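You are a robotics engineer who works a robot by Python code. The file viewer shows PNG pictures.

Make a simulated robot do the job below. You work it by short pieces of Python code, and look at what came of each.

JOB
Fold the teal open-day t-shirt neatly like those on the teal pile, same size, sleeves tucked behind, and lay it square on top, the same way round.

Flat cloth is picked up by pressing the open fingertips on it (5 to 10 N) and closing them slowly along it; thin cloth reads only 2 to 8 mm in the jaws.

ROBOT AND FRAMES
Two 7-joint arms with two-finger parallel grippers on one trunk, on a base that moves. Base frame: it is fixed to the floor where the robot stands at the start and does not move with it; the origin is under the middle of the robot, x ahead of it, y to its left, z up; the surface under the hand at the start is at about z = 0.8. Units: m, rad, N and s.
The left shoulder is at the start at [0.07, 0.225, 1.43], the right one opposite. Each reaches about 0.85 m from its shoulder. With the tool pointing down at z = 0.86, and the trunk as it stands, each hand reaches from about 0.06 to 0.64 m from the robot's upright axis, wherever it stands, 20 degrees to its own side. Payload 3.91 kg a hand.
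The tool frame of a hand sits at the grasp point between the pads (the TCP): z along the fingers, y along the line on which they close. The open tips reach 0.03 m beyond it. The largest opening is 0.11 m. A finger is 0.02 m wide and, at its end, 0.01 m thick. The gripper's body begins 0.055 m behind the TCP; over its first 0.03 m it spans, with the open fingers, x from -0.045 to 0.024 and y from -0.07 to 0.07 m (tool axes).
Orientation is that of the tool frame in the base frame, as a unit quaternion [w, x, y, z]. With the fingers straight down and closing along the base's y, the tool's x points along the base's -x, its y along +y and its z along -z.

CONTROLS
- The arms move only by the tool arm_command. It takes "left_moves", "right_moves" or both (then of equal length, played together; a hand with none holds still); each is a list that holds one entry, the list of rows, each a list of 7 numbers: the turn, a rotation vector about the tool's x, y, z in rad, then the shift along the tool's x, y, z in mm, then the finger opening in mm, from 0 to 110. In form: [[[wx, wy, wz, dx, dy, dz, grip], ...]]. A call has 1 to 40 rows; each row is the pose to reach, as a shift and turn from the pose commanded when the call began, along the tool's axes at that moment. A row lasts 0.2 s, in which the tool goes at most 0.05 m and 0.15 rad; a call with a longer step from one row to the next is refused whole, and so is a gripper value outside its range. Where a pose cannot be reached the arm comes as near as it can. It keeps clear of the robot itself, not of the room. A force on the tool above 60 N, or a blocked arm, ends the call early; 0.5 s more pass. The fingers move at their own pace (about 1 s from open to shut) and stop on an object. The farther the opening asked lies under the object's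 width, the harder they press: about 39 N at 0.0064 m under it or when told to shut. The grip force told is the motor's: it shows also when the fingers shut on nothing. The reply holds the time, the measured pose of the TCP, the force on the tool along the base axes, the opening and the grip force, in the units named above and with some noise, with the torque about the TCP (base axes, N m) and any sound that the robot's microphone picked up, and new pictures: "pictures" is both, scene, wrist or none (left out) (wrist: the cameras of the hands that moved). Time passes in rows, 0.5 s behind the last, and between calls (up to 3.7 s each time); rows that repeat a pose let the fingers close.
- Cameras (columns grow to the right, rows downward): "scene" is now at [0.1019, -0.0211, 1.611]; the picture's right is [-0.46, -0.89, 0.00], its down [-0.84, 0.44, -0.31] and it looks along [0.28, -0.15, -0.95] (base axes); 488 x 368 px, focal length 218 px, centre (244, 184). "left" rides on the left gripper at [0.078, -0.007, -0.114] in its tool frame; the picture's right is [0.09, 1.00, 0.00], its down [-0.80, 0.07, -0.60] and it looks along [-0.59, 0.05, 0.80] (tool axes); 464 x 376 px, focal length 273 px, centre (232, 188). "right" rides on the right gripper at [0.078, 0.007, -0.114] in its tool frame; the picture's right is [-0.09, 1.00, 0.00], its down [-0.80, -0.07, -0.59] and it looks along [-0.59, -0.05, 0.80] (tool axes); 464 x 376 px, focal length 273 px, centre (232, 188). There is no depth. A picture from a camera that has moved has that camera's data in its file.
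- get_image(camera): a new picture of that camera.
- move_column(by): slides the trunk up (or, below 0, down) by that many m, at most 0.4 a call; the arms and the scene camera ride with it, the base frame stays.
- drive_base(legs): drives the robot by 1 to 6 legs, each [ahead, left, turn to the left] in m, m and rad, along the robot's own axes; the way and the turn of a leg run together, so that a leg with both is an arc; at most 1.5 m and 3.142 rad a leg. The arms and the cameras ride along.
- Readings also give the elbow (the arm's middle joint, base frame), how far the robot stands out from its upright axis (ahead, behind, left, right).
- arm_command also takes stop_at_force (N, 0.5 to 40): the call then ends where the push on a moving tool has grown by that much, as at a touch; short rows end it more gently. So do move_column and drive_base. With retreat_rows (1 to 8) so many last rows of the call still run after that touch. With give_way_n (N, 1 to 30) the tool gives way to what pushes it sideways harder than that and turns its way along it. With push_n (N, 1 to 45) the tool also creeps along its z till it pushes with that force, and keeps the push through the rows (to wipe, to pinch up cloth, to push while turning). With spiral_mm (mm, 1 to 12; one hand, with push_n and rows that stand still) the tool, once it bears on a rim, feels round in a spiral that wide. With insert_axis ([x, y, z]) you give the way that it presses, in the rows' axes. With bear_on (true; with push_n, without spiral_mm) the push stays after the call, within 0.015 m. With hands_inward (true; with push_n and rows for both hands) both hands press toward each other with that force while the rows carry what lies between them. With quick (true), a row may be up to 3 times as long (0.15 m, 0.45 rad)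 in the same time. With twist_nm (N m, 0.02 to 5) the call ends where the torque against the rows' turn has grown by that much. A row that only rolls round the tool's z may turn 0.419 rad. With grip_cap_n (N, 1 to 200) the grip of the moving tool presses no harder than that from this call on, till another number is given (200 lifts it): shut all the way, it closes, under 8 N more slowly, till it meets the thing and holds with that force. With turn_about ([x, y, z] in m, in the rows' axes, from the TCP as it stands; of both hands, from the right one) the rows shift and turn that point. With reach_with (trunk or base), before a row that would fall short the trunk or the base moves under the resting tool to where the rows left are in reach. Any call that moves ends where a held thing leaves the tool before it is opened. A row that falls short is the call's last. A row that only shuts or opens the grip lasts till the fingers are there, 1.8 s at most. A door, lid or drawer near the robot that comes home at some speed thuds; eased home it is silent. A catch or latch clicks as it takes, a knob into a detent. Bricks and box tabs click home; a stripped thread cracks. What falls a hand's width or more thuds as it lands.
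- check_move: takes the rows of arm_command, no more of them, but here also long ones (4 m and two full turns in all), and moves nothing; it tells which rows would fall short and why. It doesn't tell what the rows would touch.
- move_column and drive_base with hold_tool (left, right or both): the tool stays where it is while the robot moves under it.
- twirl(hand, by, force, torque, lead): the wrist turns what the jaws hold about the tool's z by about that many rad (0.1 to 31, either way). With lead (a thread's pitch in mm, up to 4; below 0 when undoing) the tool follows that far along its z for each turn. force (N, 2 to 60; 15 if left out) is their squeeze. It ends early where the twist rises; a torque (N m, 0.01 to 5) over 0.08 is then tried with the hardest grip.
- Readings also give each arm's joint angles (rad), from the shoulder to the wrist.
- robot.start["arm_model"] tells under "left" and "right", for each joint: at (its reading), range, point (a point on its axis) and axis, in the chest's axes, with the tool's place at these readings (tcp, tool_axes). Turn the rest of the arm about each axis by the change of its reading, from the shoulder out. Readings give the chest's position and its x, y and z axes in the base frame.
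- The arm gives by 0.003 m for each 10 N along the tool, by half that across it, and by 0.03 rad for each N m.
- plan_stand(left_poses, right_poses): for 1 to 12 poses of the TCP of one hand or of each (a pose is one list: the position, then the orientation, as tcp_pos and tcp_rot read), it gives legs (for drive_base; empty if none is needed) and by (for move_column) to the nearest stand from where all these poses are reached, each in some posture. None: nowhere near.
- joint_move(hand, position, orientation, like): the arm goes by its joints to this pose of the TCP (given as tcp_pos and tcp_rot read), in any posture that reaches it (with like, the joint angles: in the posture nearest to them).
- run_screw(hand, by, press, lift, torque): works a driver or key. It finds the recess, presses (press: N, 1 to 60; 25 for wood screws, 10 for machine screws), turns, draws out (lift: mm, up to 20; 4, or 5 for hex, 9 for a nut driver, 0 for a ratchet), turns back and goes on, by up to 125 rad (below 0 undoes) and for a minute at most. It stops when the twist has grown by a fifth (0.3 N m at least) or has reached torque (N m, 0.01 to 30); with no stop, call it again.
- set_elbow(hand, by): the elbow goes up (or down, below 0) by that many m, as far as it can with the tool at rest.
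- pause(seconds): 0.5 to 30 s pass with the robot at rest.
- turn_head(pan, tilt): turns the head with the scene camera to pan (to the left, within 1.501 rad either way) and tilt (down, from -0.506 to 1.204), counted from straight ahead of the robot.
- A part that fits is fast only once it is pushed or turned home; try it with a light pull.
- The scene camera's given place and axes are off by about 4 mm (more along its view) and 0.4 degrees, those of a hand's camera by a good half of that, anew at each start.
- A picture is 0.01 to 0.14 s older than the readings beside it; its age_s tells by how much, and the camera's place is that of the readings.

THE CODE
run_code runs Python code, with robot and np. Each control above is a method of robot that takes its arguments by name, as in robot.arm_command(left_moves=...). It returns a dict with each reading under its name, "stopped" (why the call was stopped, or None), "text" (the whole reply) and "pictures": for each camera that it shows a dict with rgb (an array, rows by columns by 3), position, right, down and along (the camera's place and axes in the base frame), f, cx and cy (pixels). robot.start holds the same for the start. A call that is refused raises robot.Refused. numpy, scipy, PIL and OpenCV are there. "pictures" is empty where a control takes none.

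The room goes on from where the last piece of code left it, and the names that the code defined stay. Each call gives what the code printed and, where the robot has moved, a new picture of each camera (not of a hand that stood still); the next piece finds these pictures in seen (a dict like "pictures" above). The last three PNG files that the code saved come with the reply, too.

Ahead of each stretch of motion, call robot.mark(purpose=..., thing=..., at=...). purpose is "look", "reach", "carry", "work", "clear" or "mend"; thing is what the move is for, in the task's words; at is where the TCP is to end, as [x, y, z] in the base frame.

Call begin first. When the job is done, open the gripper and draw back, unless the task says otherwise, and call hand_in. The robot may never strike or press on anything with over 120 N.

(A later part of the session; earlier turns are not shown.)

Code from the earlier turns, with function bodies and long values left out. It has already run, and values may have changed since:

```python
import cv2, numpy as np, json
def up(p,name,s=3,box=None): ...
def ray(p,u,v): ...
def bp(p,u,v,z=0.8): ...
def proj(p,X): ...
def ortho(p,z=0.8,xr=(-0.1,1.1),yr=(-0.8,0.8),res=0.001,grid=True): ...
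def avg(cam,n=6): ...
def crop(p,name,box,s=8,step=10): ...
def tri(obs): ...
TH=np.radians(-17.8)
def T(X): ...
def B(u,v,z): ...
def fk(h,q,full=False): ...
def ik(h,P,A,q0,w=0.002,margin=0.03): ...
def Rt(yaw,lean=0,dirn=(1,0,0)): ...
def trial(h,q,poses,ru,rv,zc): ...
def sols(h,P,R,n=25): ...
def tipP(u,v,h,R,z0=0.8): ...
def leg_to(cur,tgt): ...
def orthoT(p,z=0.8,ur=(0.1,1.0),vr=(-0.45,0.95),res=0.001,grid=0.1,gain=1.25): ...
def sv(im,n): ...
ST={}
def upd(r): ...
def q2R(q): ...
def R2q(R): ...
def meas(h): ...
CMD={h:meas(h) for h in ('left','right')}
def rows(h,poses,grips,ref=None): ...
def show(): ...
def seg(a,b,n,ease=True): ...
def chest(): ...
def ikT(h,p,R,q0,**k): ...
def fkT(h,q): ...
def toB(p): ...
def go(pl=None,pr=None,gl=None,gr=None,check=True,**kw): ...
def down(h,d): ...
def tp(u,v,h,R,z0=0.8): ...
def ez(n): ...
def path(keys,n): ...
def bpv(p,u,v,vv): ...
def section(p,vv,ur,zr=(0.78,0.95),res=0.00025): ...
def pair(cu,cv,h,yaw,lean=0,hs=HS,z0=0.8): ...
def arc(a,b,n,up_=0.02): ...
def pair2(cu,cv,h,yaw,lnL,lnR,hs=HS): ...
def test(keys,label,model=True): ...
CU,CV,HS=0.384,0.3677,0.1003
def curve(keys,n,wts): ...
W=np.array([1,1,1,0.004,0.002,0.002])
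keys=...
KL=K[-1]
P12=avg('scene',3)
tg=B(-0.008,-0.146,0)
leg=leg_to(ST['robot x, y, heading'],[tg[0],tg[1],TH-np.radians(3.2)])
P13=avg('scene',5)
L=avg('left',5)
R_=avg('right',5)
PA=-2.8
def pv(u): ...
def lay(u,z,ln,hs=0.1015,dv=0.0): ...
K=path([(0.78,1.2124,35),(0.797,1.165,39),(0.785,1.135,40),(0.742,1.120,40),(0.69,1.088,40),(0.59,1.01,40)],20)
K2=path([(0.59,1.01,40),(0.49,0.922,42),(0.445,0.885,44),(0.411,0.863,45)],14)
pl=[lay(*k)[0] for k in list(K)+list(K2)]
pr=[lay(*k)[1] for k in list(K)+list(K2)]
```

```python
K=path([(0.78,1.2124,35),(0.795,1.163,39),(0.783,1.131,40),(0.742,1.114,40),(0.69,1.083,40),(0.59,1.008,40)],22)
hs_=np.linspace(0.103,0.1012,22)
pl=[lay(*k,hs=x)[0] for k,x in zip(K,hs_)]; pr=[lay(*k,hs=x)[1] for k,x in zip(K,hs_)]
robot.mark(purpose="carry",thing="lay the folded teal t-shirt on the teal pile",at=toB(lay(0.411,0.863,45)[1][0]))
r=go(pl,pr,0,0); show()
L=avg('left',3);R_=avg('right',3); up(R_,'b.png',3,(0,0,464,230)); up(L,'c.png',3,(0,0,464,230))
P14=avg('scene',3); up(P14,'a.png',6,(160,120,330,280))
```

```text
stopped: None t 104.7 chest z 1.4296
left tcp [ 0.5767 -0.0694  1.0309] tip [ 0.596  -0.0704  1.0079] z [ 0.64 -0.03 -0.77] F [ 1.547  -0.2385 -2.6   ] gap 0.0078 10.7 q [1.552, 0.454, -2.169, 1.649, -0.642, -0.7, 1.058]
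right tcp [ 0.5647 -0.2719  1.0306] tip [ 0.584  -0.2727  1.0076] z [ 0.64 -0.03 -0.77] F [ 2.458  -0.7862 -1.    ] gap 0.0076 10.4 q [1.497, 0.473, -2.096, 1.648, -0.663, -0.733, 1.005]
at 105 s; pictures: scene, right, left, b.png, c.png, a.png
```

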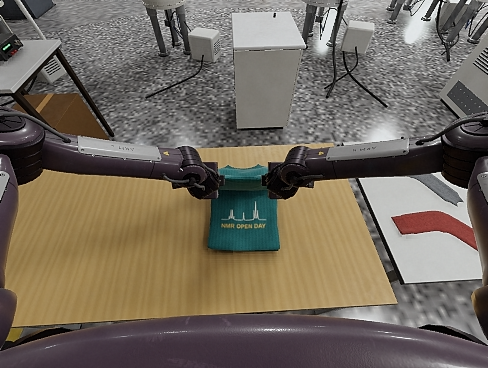

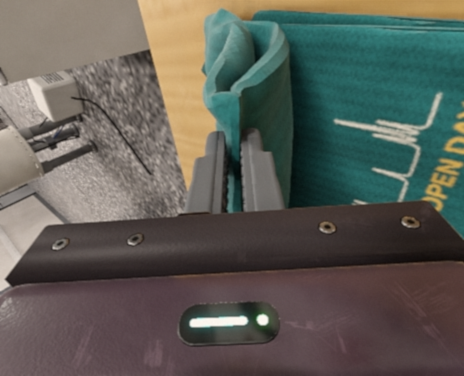

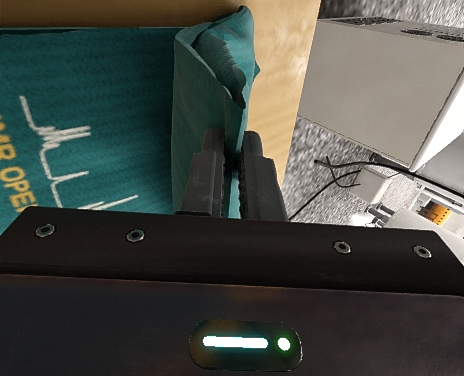

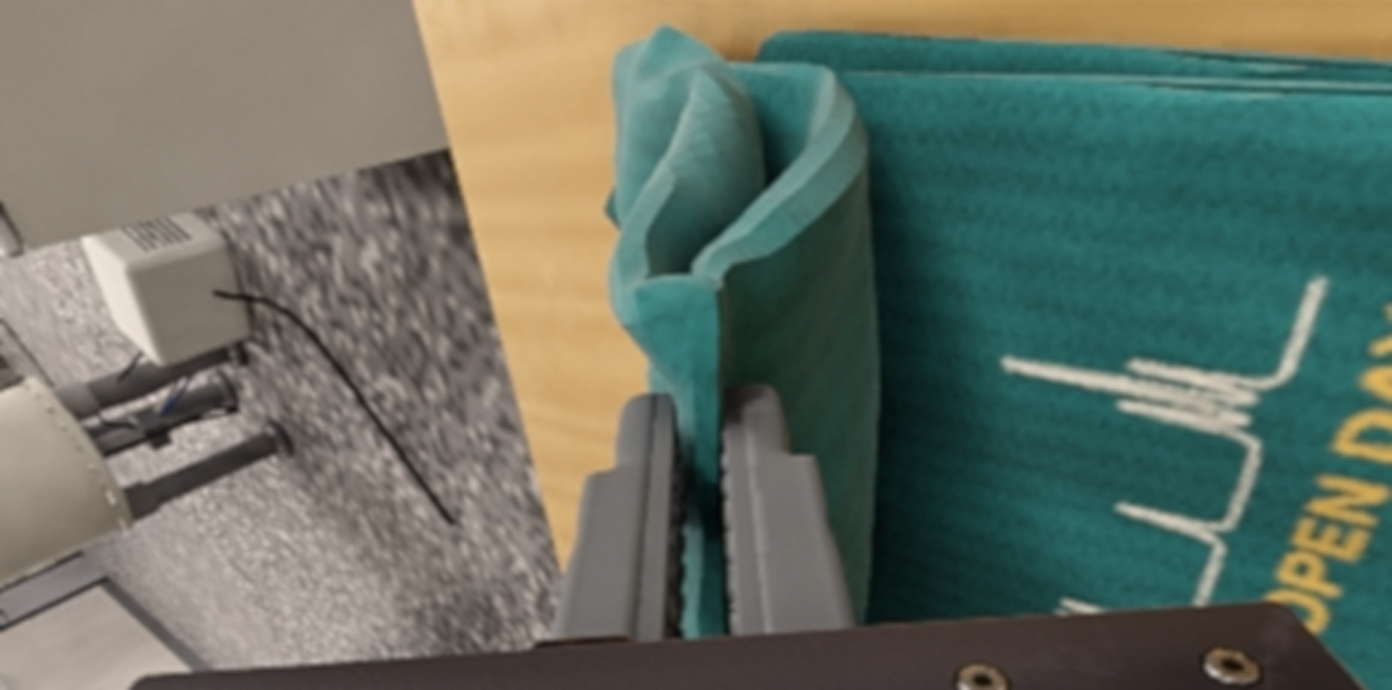

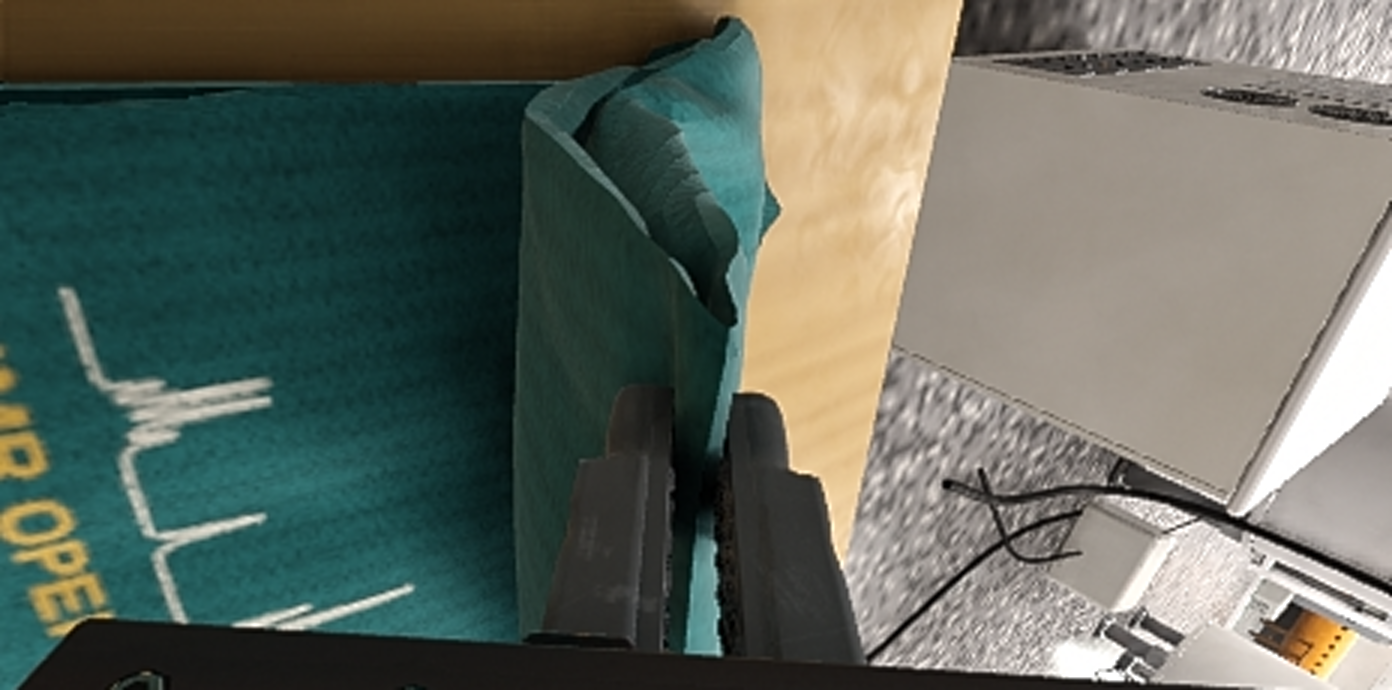

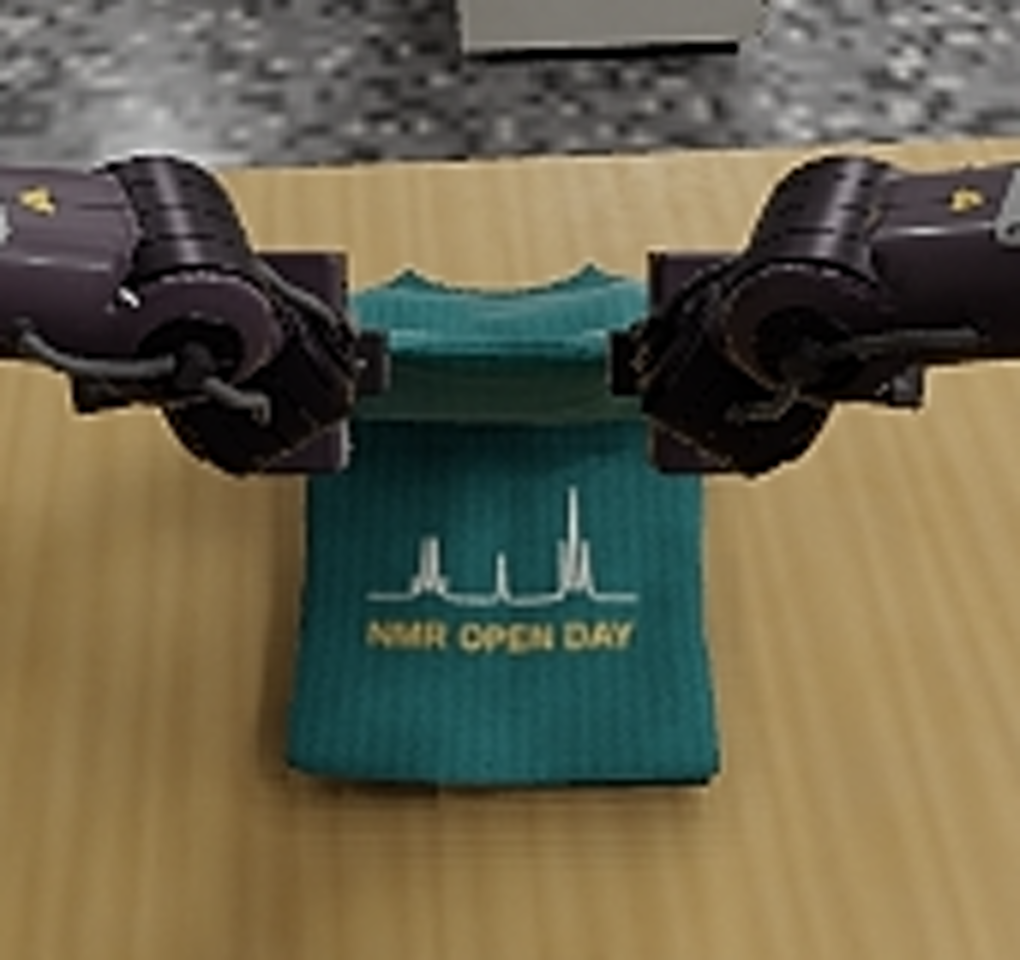

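```python
K=path([(0.59,1.008,40),(0.49,0.922,42),(0.447,0.887,44),(0.413,0.864,45)],14)
pl=[lay(*k,hs=0.1012)[0] for k in K]; pr=[lay(*k,hs=0.1012)[1] for k in K]
r=go(pl,pr,0,0); show()
L=avg('left',3);R_=avg('right',3); up(R_,'b.png',3,(0,0,464,230)); up(L,'c.png',3,(0,0,464,230))
P15=avg('scene',4)
kw=dict(ur=(0.3,0.85),vr=(-0.42,0.08),res=0.0007,grid=0.05)
sv(np.hstack([orthoT(P13,z=0.835,**kw),orthoT(P15,z=0.85,**kw)]),'a.png')
```

```text
stopped: None t 108.2 chest z 1.4311
left tcp [ 0.397  -0.0609  0.8851] tip [ 0.4183 -0.0621  0.8639] z [ 0.71 -0.04 -0.71] F [ 1.0709 -0.3914 -1.8   ] gap 0.0078 10.3 q [1.208, 0.293, -2.56, 1.7, 0.005, -1.196, 0.922]
right tcp [ 0.3866 -0.2622  0.8851] tip [ 0.4079 -0.2632  0.864 ] z [ 0.71 -0.03 -0.7 ] F [ 2.2501 -2.4284 -1.4   ] gap 0.0076 11.5 q [1.196, 0.284, -2.538, 1.691, -0.03, -1.203, 0.937]
at 108 s; pictures: scene, right, left, b.png, c.png, a.png
```

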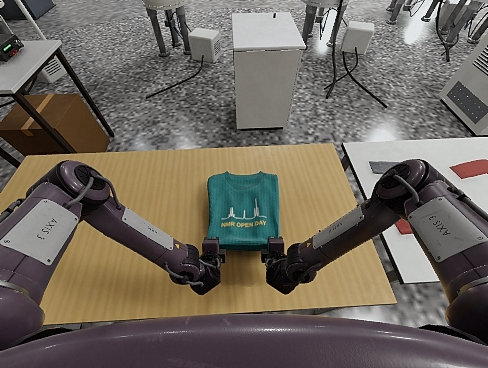

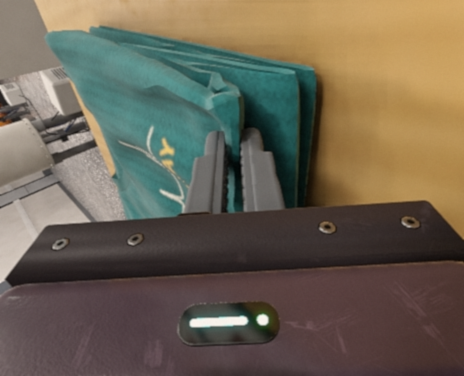

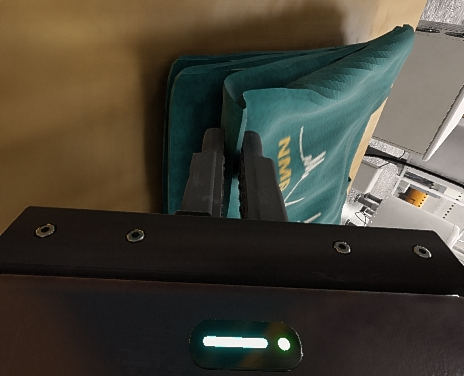

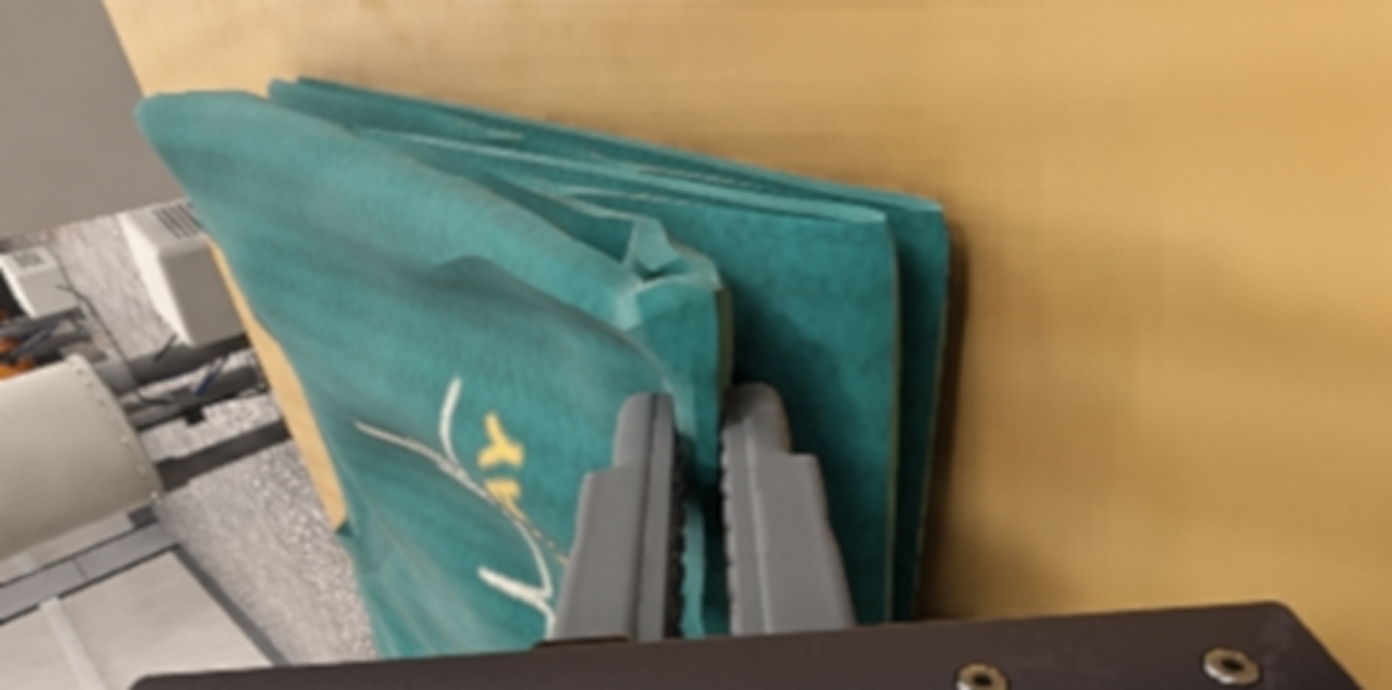

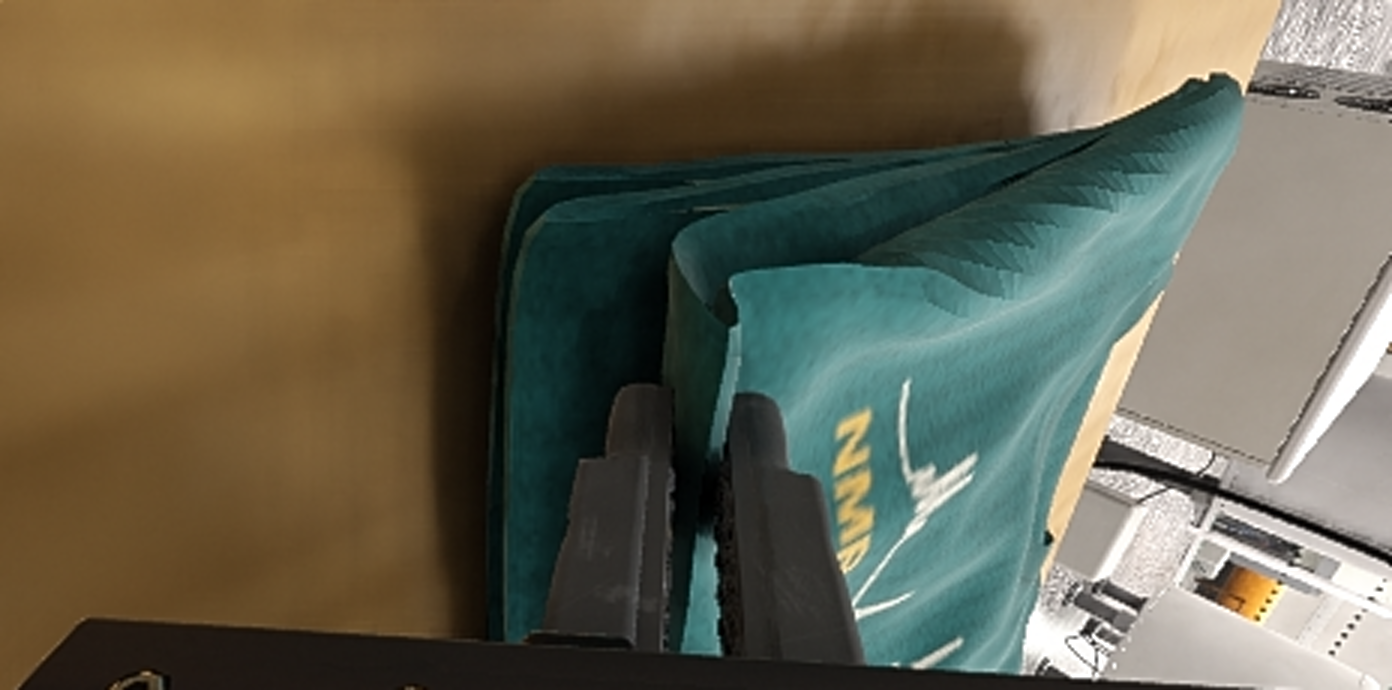

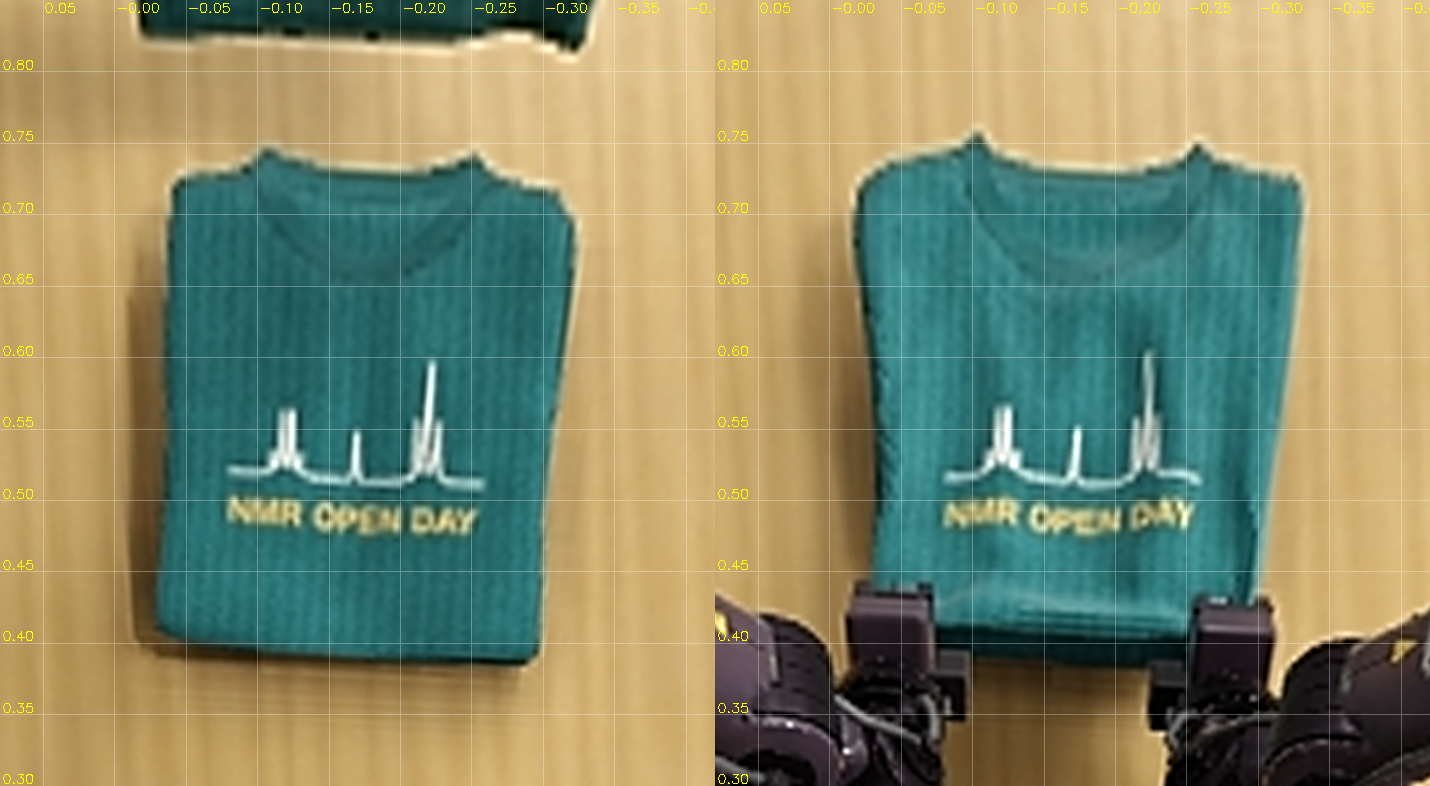

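```python
crop(P15,'a.png',(195,160,295,255),11)
crop(L,'b.png',(270,10,430,200),6); crop(R_,'c.png',(30,10,250,200),6)
```

```text
at 108 s; pictures: a.png, b.png, c.png
```

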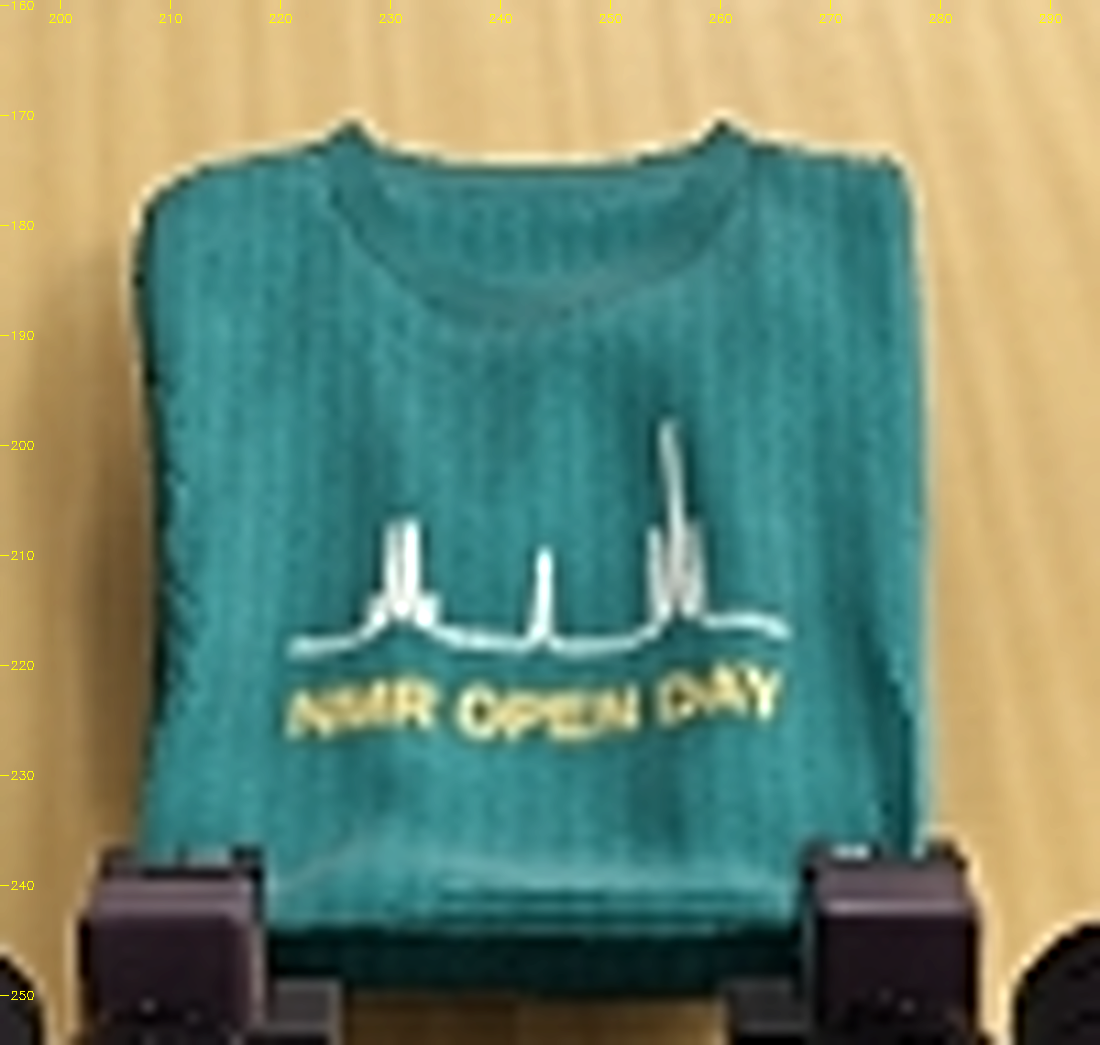

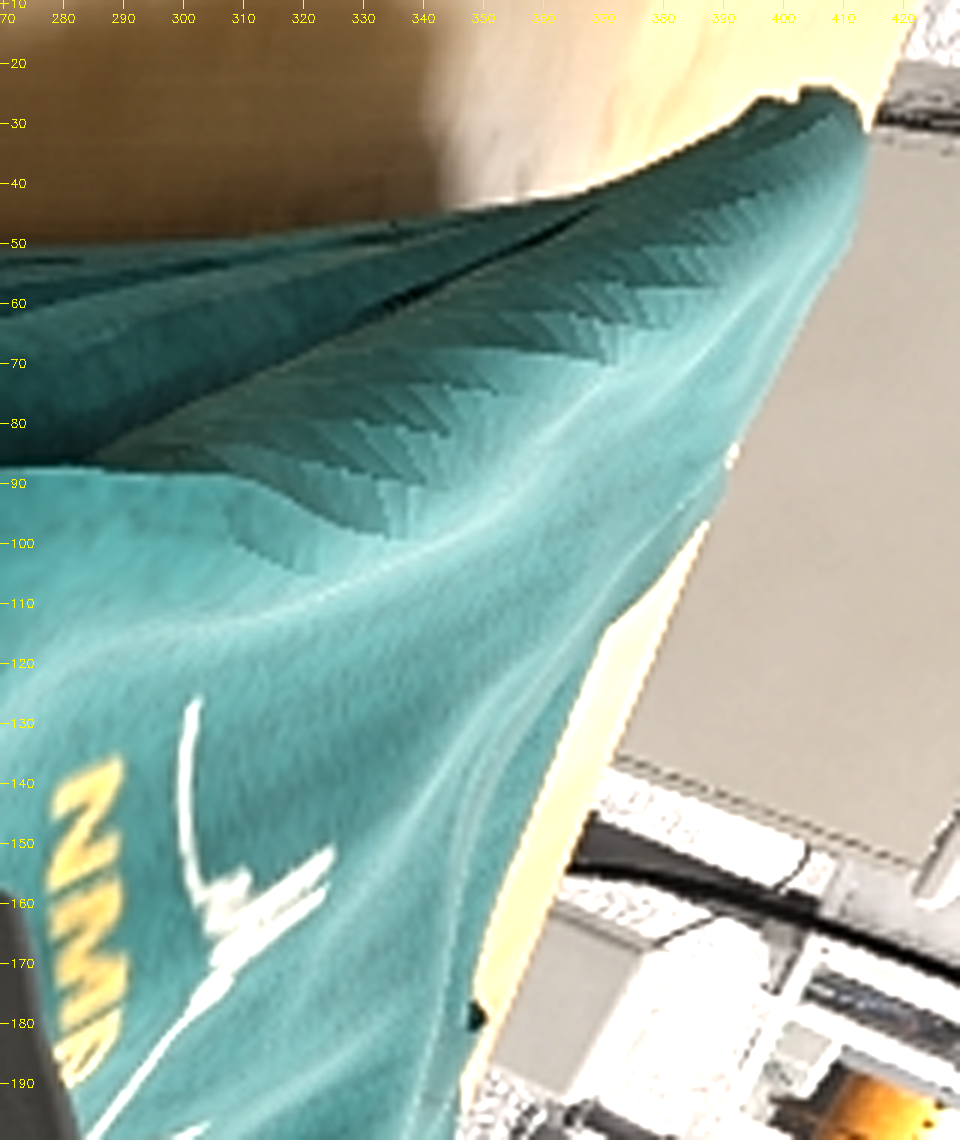

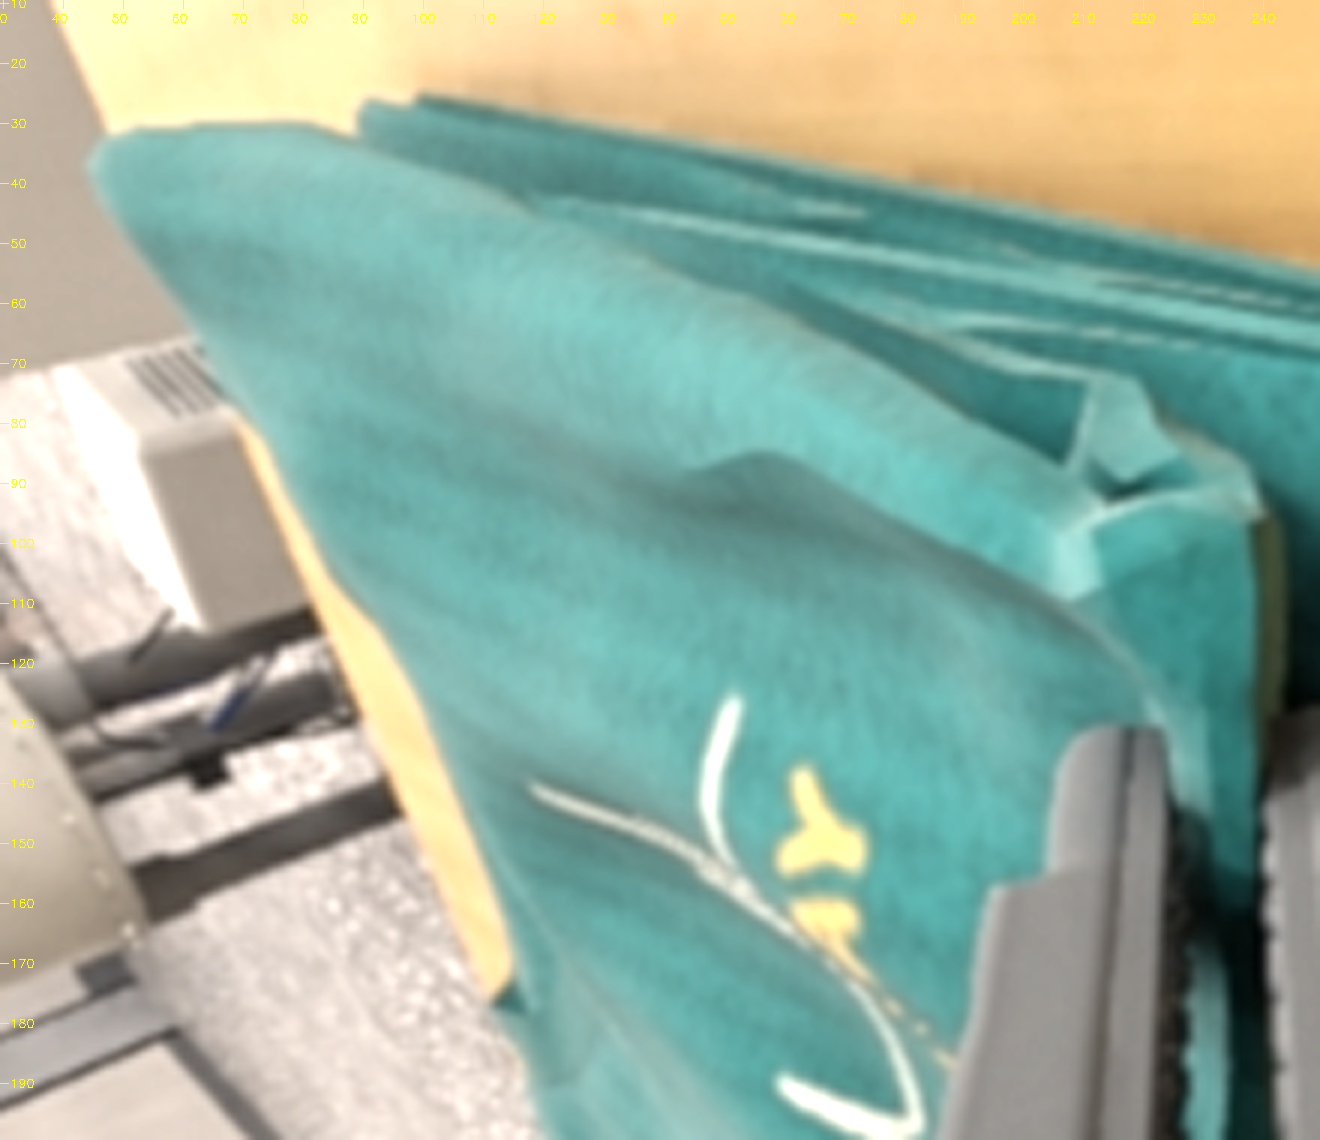

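```python
for n_,o in (('shoulder L',[(P15,207.5,179),(L,410,25)]),('shoulder R',[(P15,276.5,174.5),(R_,46,36)]),('neck L',[(P15,226.4,170.3),(L,390,90),(R_,112,176)]),('neck R',[(P15,260.3,170.3),(L,349,179)]),
             ('print L',[(P15,220.8,218.3),(L,302,126)]),('print R',[(P15,266.2,217),(R_,152,126)]),('peak R',[(P15,255.3,198),(R_,118,141)]),('peak L',[(P15,231,207),(L,324,154)]),
             ('pile NR',[(P13,279.5,248.5),(R_,295,71)]),('pile NL',[(P13,208,247),(L,177,74)])):
    X,e=tri(o); print(n_,T(X),e)
```

```text
shoulder L [ 0.7119 -0.0177  0.8524] [0.0018, 0.0018]
shoulder R [ 0.7148 -0.3271  0.8604] [0.0, 0.0]
neck L [ 0.7647 -0.1029  0.8441] [0.0011, 0.0022, 0.0015]
neck R [ 0.7564 -0.2606  0.8416] [0.0012, 0.0012]
print L [ 0.5152 -0.0802  0.8535] [0.0005, 0.0005]
print R [ 0.5069 -0.2576  0.862 ] [0.0005, 0.0005]
peak R [ 0.5947 -0.2227  0.8645] [0.0004, 0.0004]
peak L [ 0.5589 -0.1215  0.862 ] [0.0004, 0.0004]
pile NR [ 0.395  -0.2984  0.8206] [0.0012, 0.0012]
pile NL [ 0.4176 -0.03    0.8143] [0.0, 0.0]
at 108 s; pictures: none, as the robot has not moved
```

```python
K=[(0.411,0.857,45,0),(0.409,0.853,45,0),(0.409,0.853,45,26),(0.401,0.857,45,26),(0.389,0.864,45,28),(0.375,0.874,44,32),(0.360,0.892,41,38),(0.350,0.918,36,46),(0.348,0.945,31,54)]
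pl=[lay(u,z,ln,hs=0.1012)[0] for u,z,ln,g in K]; pr=[lay(u,z,ln,hs=0.1012)[1] for u,z,ln,g in K]; g=[k[3] for k in K]
robot.mark(purpose="clear",thing="teal t-shirt on the teal pile",at=toB(pr[-1][0]))
r=go(pl,pr,g,g); show()
L=avg('left',4);R_=avg('right',4); up(R_,'b.png',3,(0,0,464,230)); up(L,'c.png',3,(0,0,464,230))
P16=avg('scene',5)
sv(np.hstack([orthoT(P13,z=0.83,**kw),orthoT(P16,z=0.85,**kw)]),'a.png')
```

```text
stopped: None t 111.5 chest z 1.4306
left tcp [ 0.3384 -0.0571  0.9712] tip [ 0.3538 -0.0579  0.9454] z [ 0.51 -0.03 -0.86] F [-1.0954 -1.8221 -2.    ] gap 0.0538 0.0 q [0.906, 0.796, -1.871, 2.115, -0.445, -1.232, 0.63]
right tcp [ 0.3275 -0.2597  0.9708] tip [ 0.3429 -0.2605  0.9451] z [ 0.51 -0.03 -0.86] F [ 0.9792 -0.1057 -2.5   ] gap 0.0536 0.2 q [0.951, 0.735, -1.897, 2.098, -0.576, -1.241, 0.796]
at 111 s; pictures: scene, right, left, b.png, c.png, a.png
```

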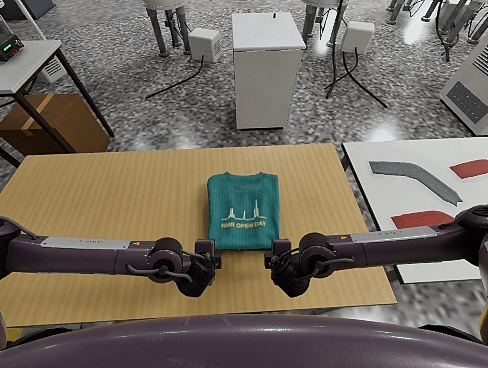

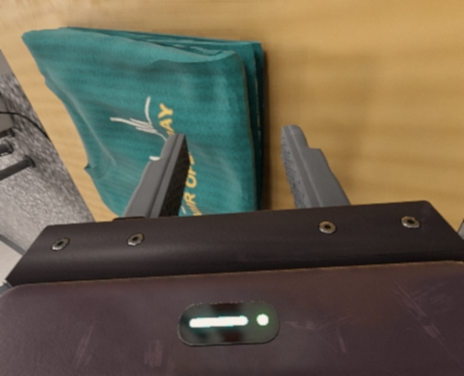

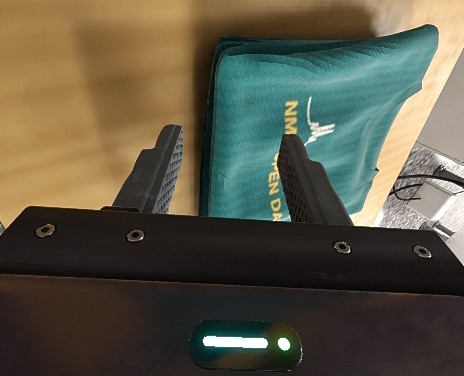

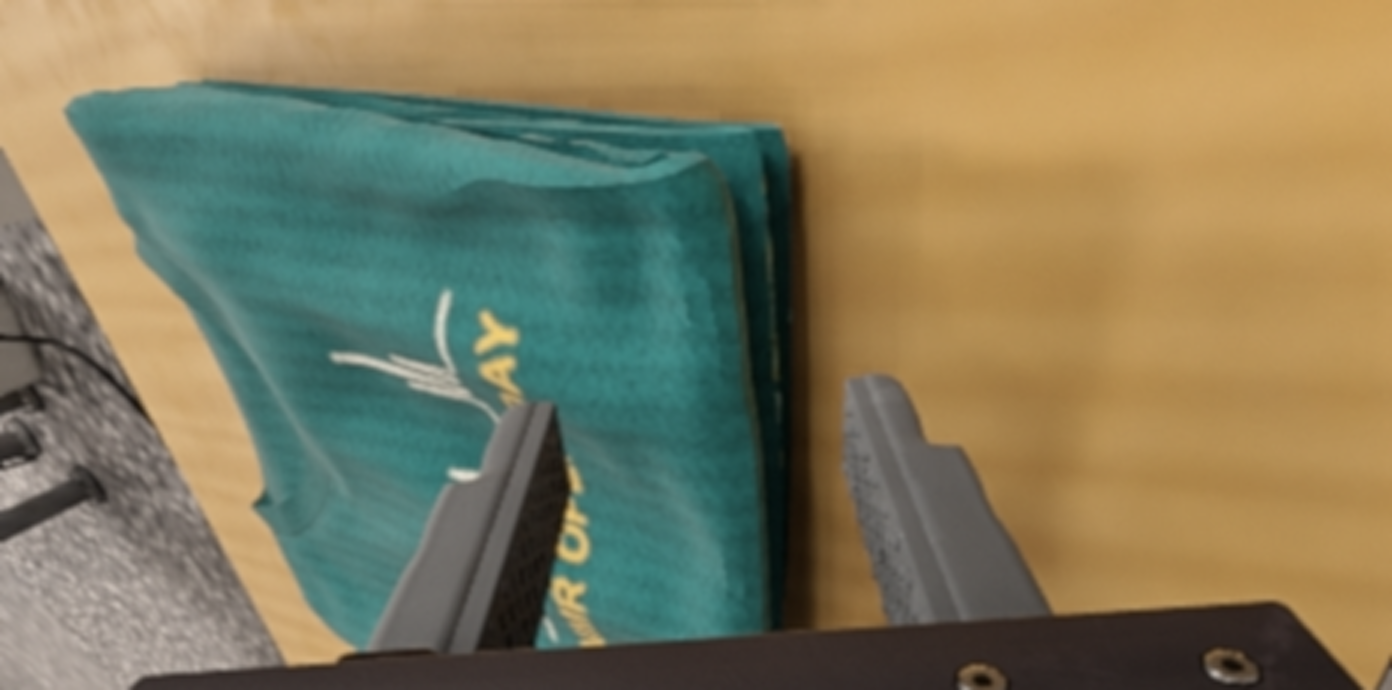

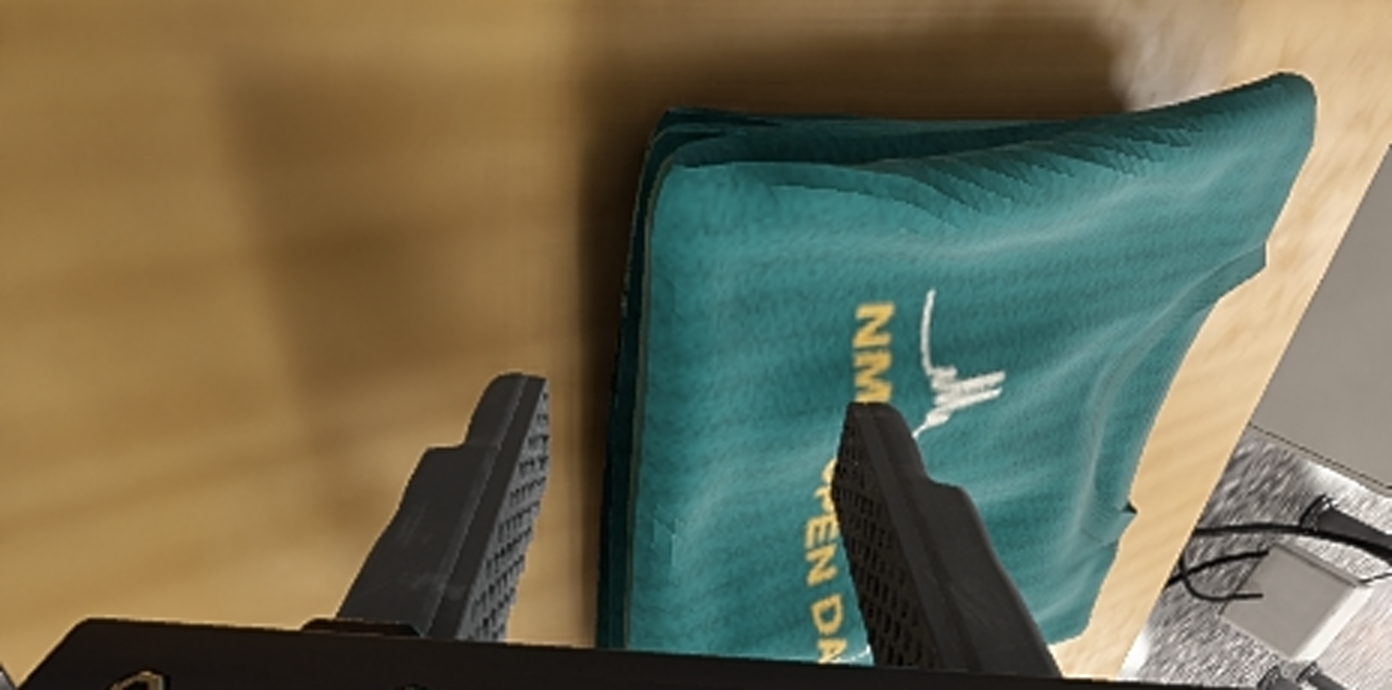

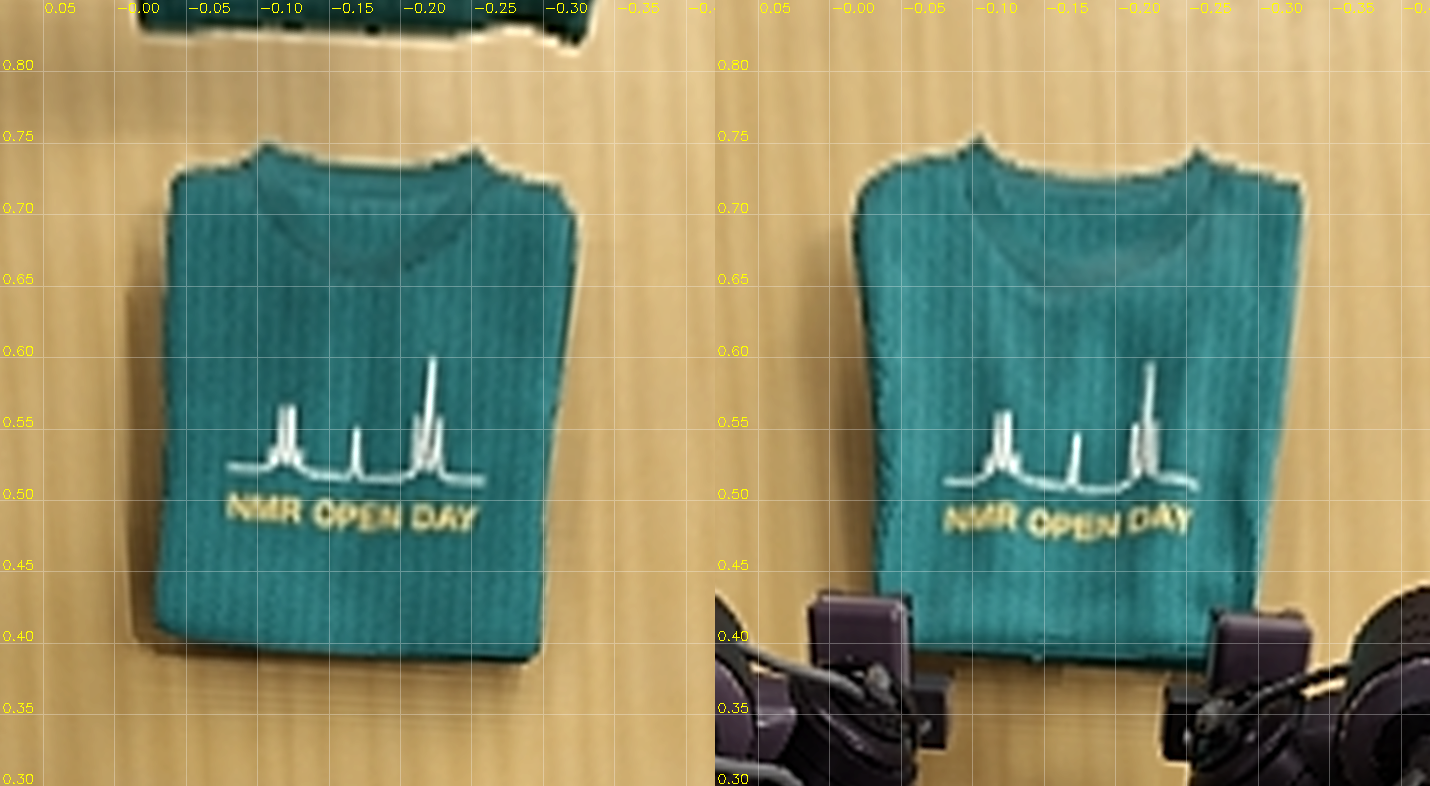

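```python
US=0.705
def side(u,z,ln,offL,offR):
    a=np.radians(PA); d=np.array([np.cos(a),np.sin(a),0]); e=np.array([-np.sin(a),np.cos(a),0]); c=np.array([u,pv(u),0]); o=[]
    for off,y in ((offL,-90+PA),(-offR,90+PA)):
        p=c+off*e; o.append(tp(p[0],p[1],z-0.8,Rt(y,ln,d)))
    return o
K=curve([(0.348,0.945,31,0.1012,0.1012),(0.46,0.958,32,0.15,0.145),(0.60,0.956,32,0.185,0.175),(US,0.945,32,0.192,0.182)],15,np.array([1,1,0,1,0]))
pl=[side(*k)[0] for k in K]; pr=[side(*k)[1] for k in K]
robot.mark(purpose="reach",thing="shoulders of the folded teal t-shirt",at=toB(side(US,0.843,32,0.192,0.182)[0][0]))
r=go(pl,pr,[46,38,30,22,14]+[14]*10,[46,38,30,22,14]+[14]*10); show()
L=avg('left',4);R_=avg('right',4); up(R_,'b.png',3,(0,0,464,230)); up(L,'c.png',3,(0,0,464,230))
P17=avg('scene',5); sv(np.hstack([orthoT(P13,z=0.83,**kw),orthoT(P17,z=0.85,**kw)]),'a.png')
```

```text
stopped: None t 115.0 chest z 1.4311
left tcp [0.6997 0.015  0.9707] tip [0.7155 0.0142 0.9452] z [ 0.53 -0.03 -0.85] F [-2.2781 -0.1013 -2.3   ] gap 0.0138 0.0 q [1.133, 0.445, -1.588, 0.922, -0.614, -0.387, 0.276]
right tcp [ 0.6795 -0.3572  0.9702] tip [ 0.6954 -0.358   0.9448] z [ 0.53 -0.03 -0.85] F [-0.5512 -1.2273 -1.4   ] gap 0.0138 0.0 q [1.182, 0.408, -1.7, 0.93, -0.607, -0.372, 0.386]
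at 115 s; pictures: scene, right, left, b.png, c.png, a.png
```

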